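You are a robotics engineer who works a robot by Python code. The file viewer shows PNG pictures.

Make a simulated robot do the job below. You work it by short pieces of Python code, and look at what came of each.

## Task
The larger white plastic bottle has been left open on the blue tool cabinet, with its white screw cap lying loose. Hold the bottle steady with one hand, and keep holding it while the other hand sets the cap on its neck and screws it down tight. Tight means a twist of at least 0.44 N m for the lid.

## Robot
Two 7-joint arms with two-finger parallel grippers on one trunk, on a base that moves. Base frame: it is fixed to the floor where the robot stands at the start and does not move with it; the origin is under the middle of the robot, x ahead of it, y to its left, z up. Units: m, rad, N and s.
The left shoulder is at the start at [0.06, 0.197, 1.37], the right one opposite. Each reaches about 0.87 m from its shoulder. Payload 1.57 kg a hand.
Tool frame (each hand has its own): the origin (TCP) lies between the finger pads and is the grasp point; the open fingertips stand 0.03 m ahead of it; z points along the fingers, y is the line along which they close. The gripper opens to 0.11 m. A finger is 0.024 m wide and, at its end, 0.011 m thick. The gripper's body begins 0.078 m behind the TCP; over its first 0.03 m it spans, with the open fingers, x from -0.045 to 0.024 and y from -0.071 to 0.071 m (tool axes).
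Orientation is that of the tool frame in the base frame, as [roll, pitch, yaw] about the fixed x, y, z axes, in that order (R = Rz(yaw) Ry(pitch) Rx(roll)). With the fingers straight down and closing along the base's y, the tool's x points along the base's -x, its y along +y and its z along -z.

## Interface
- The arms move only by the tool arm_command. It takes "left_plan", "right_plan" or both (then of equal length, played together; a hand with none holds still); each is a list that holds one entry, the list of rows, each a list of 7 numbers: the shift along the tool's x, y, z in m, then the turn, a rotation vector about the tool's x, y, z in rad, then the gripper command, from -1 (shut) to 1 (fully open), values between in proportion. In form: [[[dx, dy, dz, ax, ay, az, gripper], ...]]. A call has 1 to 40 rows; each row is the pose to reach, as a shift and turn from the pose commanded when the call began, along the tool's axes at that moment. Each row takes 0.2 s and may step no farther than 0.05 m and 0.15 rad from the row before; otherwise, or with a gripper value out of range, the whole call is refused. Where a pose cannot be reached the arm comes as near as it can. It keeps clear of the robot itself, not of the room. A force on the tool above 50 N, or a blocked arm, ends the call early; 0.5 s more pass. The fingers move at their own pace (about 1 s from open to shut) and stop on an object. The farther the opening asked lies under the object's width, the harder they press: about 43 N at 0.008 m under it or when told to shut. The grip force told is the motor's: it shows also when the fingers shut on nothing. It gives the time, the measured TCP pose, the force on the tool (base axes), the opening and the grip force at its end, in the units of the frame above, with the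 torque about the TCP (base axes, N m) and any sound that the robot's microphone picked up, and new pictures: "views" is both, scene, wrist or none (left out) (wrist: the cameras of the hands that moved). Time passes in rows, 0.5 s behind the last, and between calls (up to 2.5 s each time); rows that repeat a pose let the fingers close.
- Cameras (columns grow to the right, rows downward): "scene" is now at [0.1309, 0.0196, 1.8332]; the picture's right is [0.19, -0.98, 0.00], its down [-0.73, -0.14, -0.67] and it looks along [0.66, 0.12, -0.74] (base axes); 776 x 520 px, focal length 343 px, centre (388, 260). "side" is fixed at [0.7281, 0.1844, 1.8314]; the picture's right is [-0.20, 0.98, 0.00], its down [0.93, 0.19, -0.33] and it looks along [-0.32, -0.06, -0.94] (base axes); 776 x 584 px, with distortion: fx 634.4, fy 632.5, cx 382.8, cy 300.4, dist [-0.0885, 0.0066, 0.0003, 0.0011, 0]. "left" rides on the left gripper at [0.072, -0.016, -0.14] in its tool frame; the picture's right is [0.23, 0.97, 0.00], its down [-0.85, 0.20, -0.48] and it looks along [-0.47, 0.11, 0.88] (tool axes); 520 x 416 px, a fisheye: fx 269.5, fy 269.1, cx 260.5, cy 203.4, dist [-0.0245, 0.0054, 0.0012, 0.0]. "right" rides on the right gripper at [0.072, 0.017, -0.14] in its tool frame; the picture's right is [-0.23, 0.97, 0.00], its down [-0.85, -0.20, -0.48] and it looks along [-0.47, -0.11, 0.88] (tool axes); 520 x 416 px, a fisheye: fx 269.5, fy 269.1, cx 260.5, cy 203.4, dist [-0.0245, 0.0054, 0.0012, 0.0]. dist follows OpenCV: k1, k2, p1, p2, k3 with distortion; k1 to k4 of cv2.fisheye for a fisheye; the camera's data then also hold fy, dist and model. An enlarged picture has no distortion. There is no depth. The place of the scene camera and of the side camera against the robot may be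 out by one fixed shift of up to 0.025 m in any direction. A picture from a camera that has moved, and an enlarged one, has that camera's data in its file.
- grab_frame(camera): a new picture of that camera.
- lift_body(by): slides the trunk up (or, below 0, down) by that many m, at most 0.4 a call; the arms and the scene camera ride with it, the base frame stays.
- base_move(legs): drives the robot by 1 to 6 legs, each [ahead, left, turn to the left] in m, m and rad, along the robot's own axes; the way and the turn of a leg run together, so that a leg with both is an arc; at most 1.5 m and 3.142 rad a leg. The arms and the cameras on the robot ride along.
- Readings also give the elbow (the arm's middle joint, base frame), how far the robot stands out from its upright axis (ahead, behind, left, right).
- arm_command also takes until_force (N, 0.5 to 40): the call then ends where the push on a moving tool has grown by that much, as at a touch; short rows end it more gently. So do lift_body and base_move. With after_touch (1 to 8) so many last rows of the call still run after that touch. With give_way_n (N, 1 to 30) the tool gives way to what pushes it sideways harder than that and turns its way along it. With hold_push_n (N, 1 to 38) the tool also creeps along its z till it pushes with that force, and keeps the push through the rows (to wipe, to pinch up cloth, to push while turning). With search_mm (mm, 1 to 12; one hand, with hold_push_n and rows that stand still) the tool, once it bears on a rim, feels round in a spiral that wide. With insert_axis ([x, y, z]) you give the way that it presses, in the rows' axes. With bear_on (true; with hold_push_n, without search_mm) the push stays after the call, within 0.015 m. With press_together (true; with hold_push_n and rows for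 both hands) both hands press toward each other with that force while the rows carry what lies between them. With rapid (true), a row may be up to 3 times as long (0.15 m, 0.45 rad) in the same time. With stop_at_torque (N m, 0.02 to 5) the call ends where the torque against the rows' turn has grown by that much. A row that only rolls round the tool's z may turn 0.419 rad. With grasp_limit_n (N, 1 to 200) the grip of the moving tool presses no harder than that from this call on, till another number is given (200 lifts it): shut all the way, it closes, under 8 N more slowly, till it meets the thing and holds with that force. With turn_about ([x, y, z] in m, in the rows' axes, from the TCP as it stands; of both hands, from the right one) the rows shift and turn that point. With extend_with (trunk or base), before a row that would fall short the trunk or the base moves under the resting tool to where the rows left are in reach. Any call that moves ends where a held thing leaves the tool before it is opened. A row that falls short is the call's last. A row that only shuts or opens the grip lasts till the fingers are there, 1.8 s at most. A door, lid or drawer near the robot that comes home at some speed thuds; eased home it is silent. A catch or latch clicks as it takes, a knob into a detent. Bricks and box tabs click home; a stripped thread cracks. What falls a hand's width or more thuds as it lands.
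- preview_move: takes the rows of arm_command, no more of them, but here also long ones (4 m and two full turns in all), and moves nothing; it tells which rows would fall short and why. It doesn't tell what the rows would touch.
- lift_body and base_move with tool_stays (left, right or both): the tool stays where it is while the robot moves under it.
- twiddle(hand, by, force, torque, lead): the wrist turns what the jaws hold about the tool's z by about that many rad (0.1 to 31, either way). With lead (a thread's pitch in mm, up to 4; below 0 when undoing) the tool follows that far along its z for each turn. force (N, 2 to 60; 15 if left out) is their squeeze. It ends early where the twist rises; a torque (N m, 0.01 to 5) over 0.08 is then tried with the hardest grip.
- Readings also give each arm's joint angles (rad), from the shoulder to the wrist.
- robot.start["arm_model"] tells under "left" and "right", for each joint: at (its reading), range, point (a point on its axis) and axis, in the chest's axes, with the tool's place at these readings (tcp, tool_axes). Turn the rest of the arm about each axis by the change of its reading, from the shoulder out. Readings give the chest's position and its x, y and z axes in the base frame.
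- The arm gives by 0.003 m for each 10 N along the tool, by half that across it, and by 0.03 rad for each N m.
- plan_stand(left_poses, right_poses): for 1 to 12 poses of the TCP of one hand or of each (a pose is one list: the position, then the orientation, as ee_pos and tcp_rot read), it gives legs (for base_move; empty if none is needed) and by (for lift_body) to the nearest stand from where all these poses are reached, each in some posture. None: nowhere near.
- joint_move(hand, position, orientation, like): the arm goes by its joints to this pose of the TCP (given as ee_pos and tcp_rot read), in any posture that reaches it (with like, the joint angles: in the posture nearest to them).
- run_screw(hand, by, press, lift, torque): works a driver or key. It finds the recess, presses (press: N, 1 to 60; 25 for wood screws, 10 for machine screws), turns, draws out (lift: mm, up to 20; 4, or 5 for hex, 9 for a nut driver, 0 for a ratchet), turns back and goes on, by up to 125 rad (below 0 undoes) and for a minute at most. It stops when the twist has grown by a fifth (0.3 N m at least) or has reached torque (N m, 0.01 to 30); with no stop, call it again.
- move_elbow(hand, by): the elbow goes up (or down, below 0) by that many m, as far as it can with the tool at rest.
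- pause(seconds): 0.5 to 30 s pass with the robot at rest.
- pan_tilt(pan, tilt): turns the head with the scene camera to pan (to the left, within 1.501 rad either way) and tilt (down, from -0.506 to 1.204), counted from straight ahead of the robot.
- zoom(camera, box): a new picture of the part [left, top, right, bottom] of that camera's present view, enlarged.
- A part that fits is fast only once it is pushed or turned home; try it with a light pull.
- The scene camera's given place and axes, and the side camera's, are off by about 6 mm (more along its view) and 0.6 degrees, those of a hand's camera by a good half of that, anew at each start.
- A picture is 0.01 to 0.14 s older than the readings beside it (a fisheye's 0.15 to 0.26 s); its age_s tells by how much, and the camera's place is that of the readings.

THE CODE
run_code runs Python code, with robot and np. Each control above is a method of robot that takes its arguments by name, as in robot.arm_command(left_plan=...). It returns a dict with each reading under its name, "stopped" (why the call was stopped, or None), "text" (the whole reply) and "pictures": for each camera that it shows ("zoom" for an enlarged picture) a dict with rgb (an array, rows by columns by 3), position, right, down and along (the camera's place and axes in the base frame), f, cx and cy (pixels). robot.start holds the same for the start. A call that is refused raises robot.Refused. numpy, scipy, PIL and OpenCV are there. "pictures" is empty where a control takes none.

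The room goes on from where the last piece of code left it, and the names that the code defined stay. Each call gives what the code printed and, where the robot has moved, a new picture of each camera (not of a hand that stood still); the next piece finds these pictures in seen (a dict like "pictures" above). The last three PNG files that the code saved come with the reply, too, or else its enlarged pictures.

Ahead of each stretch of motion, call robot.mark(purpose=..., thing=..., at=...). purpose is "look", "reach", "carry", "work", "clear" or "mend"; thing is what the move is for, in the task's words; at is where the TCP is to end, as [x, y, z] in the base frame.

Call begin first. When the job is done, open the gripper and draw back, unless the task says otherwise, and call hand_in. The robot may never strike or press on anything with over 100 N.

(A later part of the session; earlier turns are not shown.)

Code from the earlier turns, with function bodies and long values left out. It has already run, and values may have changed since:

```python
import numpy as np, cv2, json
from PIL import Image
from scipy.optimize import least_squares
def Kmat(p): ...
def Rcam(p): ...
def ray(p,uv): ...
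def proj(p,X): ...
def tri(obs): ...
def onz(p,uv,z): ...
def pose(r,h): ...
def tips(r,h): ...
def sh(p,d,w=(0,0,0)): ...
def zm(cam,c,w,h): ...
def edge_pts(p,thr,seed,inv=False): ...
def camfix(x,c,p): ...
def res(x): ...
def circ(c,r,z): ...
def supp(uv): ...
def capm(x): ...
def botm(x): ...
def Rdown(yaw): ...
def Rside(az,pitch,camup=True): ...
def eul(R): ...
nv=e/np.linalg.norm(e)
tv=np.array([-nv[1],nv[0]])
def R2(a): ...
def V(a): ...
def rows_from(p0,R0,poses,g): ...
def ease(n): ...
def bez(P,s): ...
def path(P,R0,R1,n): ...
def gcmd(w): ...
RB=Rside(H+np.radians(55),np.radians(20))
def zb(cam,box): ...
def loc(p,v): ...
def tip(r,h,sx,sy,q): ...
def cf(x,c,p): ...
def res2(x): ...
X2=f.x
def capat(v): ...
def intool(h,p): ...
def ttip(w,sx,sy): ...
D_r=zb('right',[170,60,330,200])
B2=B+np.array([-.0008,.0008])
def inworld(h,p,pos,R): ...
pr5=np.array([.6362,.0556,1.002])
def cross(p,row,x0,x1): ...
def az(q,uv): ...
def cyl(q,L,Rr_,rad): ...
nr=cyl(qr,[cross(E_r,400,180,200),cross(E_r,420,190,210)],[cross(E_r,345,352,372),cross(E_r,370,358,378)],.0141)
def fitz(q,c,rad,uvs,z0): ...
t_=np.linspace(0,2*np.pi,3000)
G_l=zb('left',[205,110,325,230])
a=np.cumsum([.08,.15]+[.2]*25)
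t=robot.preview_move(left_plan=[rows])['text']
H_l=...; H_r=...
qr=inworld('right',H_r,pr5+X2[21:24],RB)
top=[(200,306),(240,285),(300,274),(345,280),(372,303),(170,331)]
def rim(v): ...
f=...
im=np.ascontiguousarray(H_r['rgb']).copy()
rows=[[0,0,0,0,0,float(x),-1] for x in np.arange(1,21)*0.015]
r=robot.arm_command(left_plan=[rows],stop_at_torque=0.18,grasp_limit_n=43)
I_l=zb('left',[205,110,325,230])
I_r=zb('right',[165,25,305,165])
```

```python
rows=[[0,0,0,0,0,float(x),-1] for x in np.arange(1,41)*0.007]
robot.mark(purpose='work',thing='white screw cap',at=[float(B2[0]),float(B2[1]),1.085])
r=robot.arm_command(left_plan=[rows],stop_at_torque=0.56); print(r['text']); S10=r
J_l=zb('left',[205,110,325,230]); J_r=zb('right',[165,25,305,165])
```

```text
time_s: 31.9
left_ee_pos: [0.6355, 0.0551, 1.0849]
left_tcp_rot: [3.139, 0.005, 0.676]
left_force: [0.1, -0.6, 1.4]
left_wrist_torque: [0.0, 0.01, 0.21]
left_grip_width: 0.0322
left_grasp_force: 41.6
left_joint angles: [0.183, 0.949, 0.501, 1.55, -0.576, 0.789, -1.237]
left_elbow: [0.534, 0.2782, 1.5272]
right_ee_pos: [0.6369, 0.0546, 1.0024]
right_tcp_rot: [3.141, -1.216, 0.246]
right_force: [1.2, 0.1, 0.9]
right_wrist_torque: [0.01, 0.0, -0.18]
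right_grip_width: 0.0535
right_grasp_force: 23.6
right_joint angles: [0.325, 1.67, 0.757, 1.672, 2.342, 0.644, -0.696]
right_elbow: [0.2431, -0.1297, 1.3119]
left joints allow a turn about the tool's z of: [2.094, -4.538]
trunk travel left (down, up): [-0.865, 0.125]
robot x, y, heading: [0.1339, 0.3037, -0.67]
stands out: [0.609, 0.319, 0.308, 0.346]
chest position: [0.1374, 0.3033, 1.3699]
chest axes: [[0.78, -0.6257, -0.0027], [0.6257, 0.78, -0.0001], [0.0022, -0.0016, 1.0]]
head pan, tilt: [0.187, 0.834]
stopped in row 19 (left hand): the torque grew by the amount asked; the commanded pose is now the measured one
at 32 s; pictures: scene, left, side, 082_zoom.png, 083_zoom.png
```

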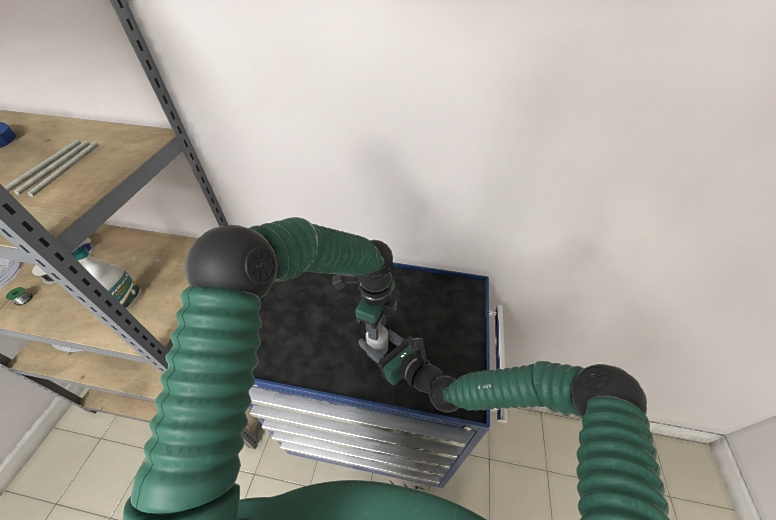

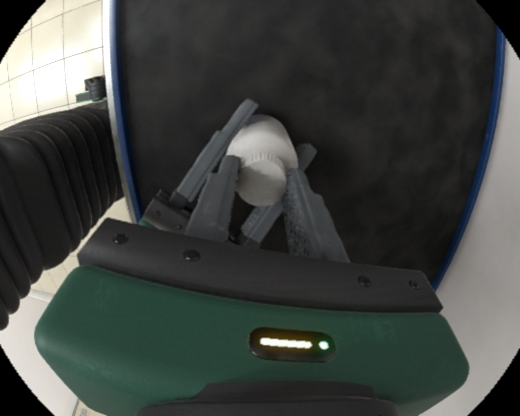

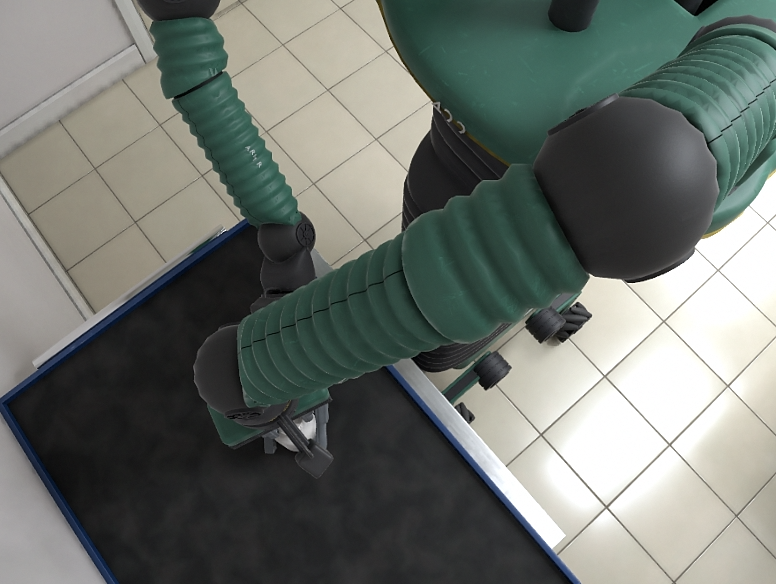

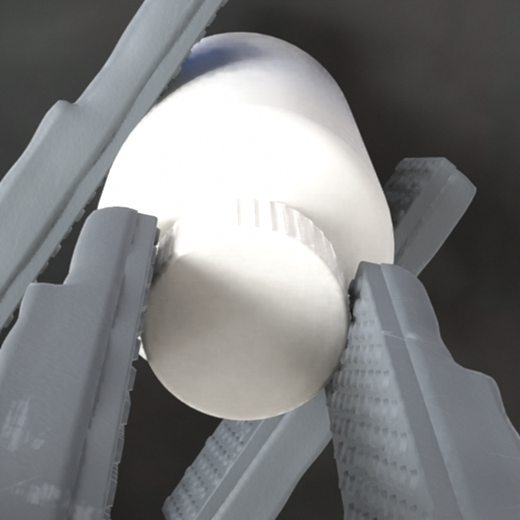

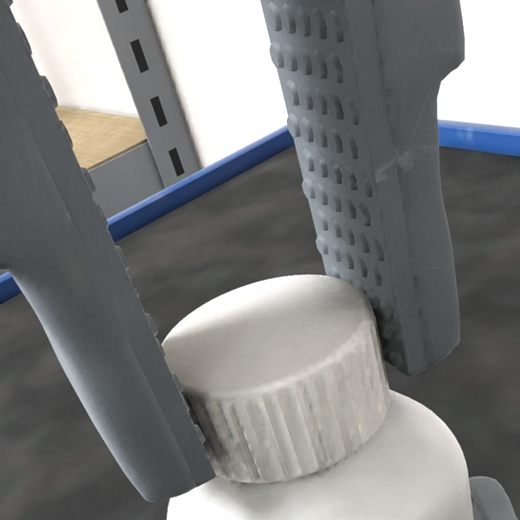

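```python
K_r=zb('right',[170,60,330,200])
def enh(p,box,s1=2,s2=10,k=18):
    g=p['rgb'].astype(np.float32).mean(2); d=cv2.GaussianBlur(g,(0,0),s1)-cv2.GaussianBlur(g,(0,0),s2)
    return np.clip(128+k*d,0,255).astype(np.uint8)[box[1]:box[3],box[0]:box[2]]
a=np.vstack([enh(D_r,[100,300,440,520],k=45),enh(K_r,[100,300,440,520],k=45)]); Image.fromarray(cv2.resize(a,None,fx=2,fy=2)).save('o0.png')
a=np.vstack([enh(p,[150,185,350,275],1,5,10) for p in (G_l,H_l,I_l,J_l)]); Image.fromarray(cv2.resize(a,None,fx=2.5,fy=2.5)).save('o1.png')
a=np.vstack([enh(p,[180,330,420,500],1,6,10) for p in (H_r,I_r,J_r)]); Image.fromarray(cv2.resize(a,None,fx=2,fy=2)).save('o2.png')
```

```text
at 32 s; pictures: o0.png, o1.png, o2.png
```

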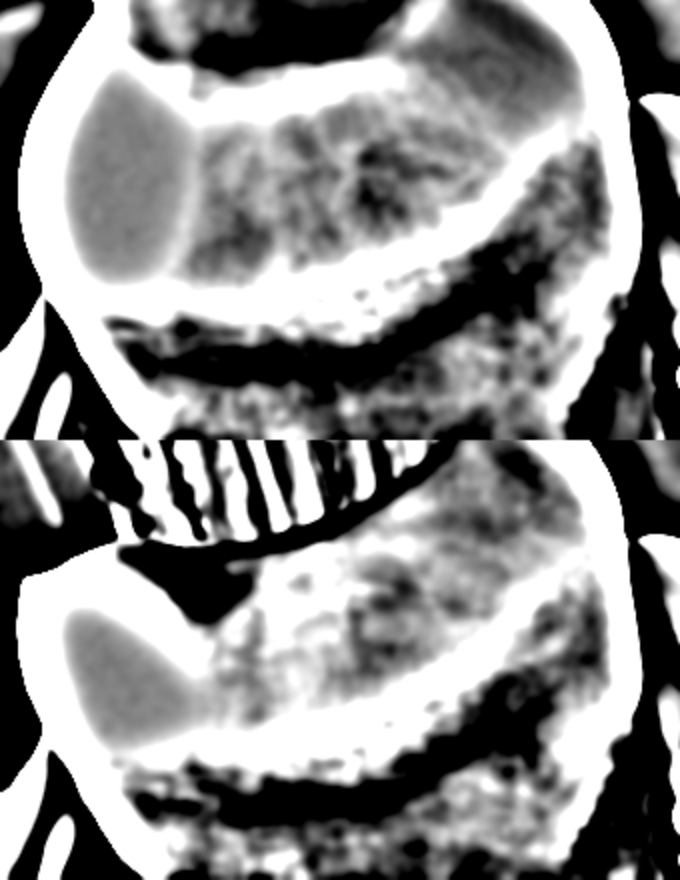

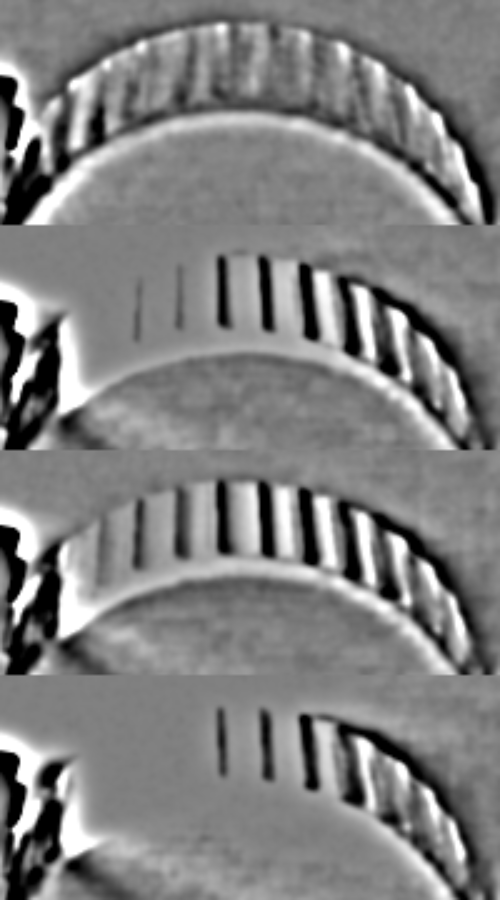

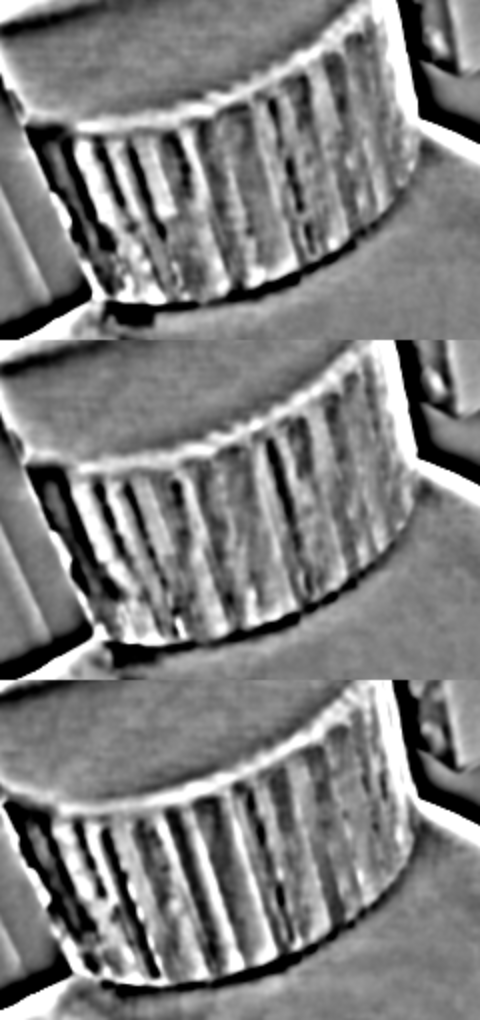

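```python
pl,Rl=pose(S10,'left'); pr,Rr=pose(S10,'right')
endL=pl+np.r_[0.07*tv-0.04*nv,0.13]; endR=pr-0.13*Rr[:,2]+[0,0,.02]
pp=[(pl,Rl)]*3+path([pl,pl+[0,0,.09],endL],Rl,Rl,14)
ps=[(pr,Rr)]*9+path([pr,pr-0.07*Rr[:,2],endR],Rr,Rr,8)
lp=rows_from(pl,Rl,pp,[gcmd(.07)]*17); rp=rows_from(pr,Rr,ps,[-1]*5+[1]*12)
t=robot.preview_move(left_plan=lp,right_plan=rp)['text']; print(t)
if 'every row' in t:
    robot.mark(purpose='clear',thing='white screw cap and white plastic bottle',at=endL.tolist())
    r=robot.arm_command(left_plan=lp,right_plan=rp); print(r['text'])
    L_r=zb('right',[190,70,310,200]); L_sd=zb('side',[245,380,345,470]); L_sc=zm('scene',(377,340),120,80)
```

```text
every row is in reach
time_s: 36.2
left_ee_pos: [0.6462, 0.1344, 1.2139]
left_tcp_rot: [3.138, 0.006, 0.685]
left_force: [0.5, -0.5, -0.5]
left_wrist_torque: [0.01, 0.01, -0.03]
left_grip_width: 0.0704
left_grasp_force: 0.1
left_joint angles: [0.461, 0.585, 0.634, 1.747, -0.408, 0.942, -1.445]
left_elbow: [0.4927, 0.3589, 1.6151]
right_ee_pos: [0.5172, 0.0253, 1.0679]
right_tcp_rot: [-3.138, -1.214, 0.245]
right_force: [-0.4, 0.0, 0.2]
right_wrist_torque: [0.0, -0.03, -0.07]
right_grip_width: 0.11
right_grasp_force: 0.1
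right_joint angles: [0.642, 1.424, 0.672, 2.171, 2.274, 0.752, -0.75]
right_elbow: [0.1576, -0.1822, 1.3893]
left joints allow a turn about the tool's z of: [2.094, -5.061]
right joints allow a turn about the tool's z of: [4.712, -2.967]
trunk travel left (down, up): [-0.865, 0.125]
robot x, y, heading: [0.1339, 0.3037, -0.67]
stands out: [0.567, 0.319, 0.329, 0.442]
chest position: [0.136, 0.3034, 1.3691]
chest axes: [[0.78, -0.6257, -0.0022], [0.6257, 0.7801, 0.0001], [0.0017, -0.0015, 1.0]]
head pan, tilt: [0.187, 0.834]
at 36 s; pictures: scene, right, left, side, 088_zoom.png, 089_zoom.png, 090_zoom.png
```

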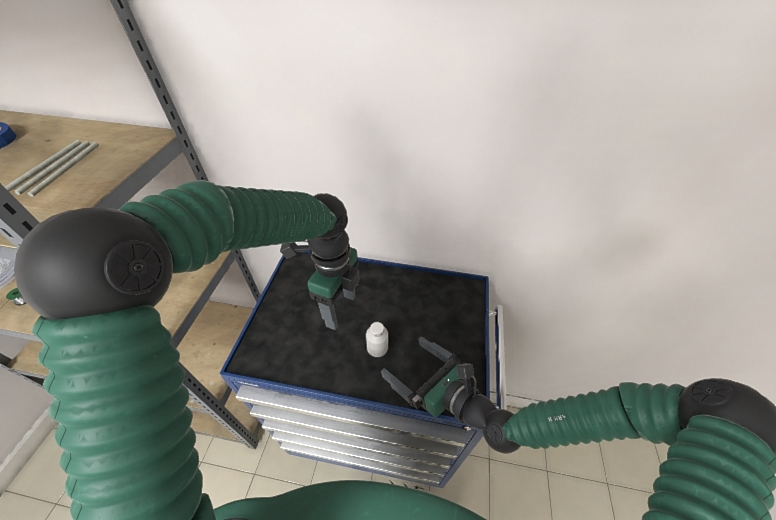

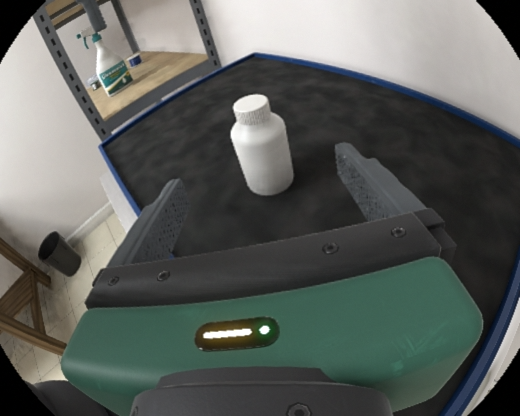

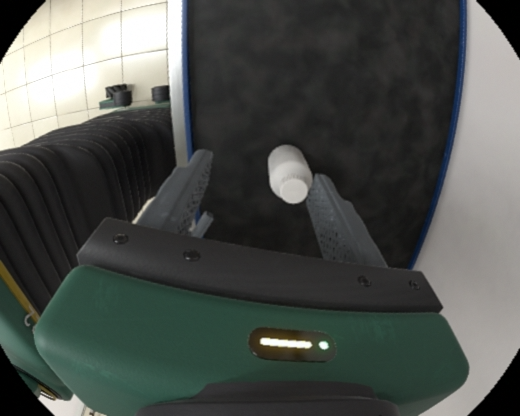

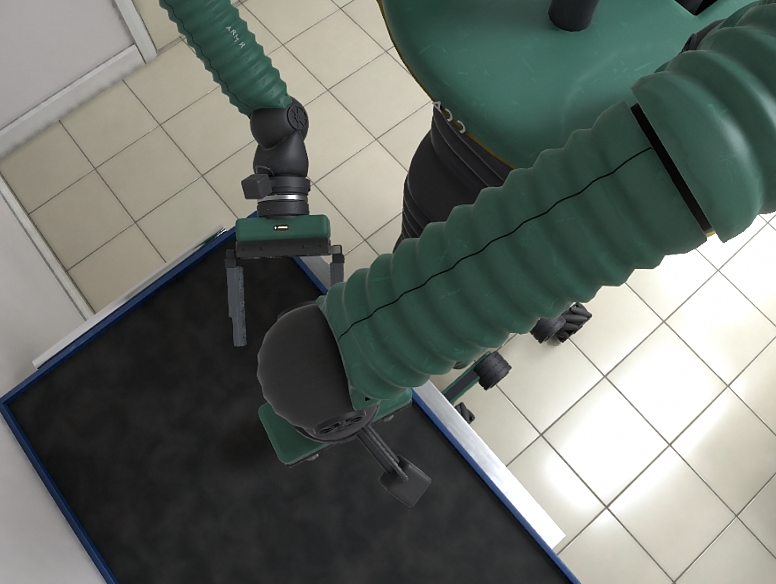

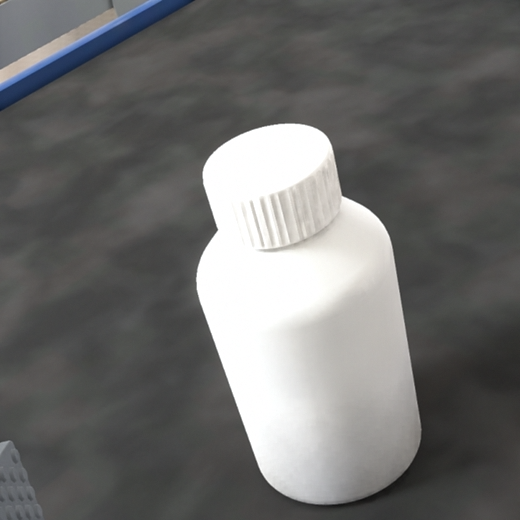

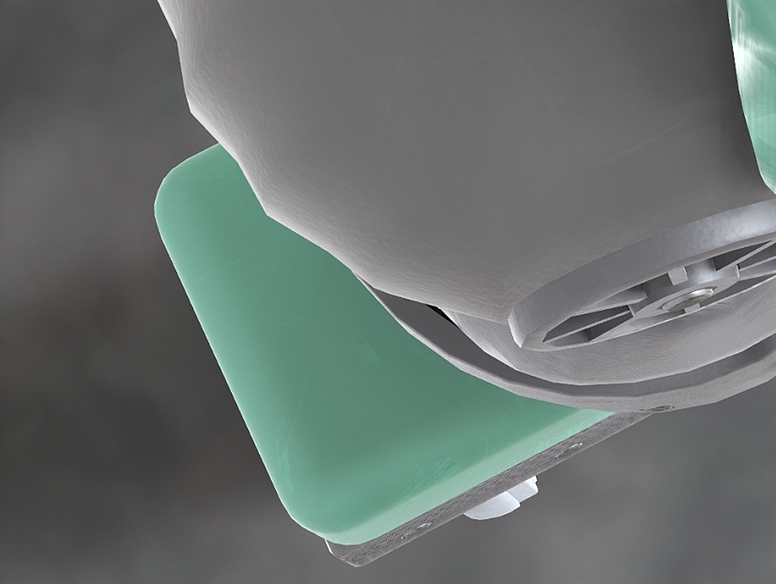

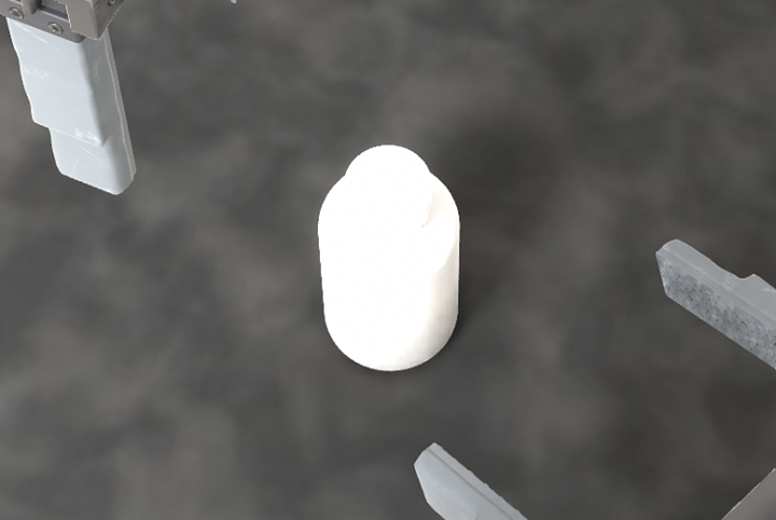

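Request:
hand_in()

```text
Handed in.
```

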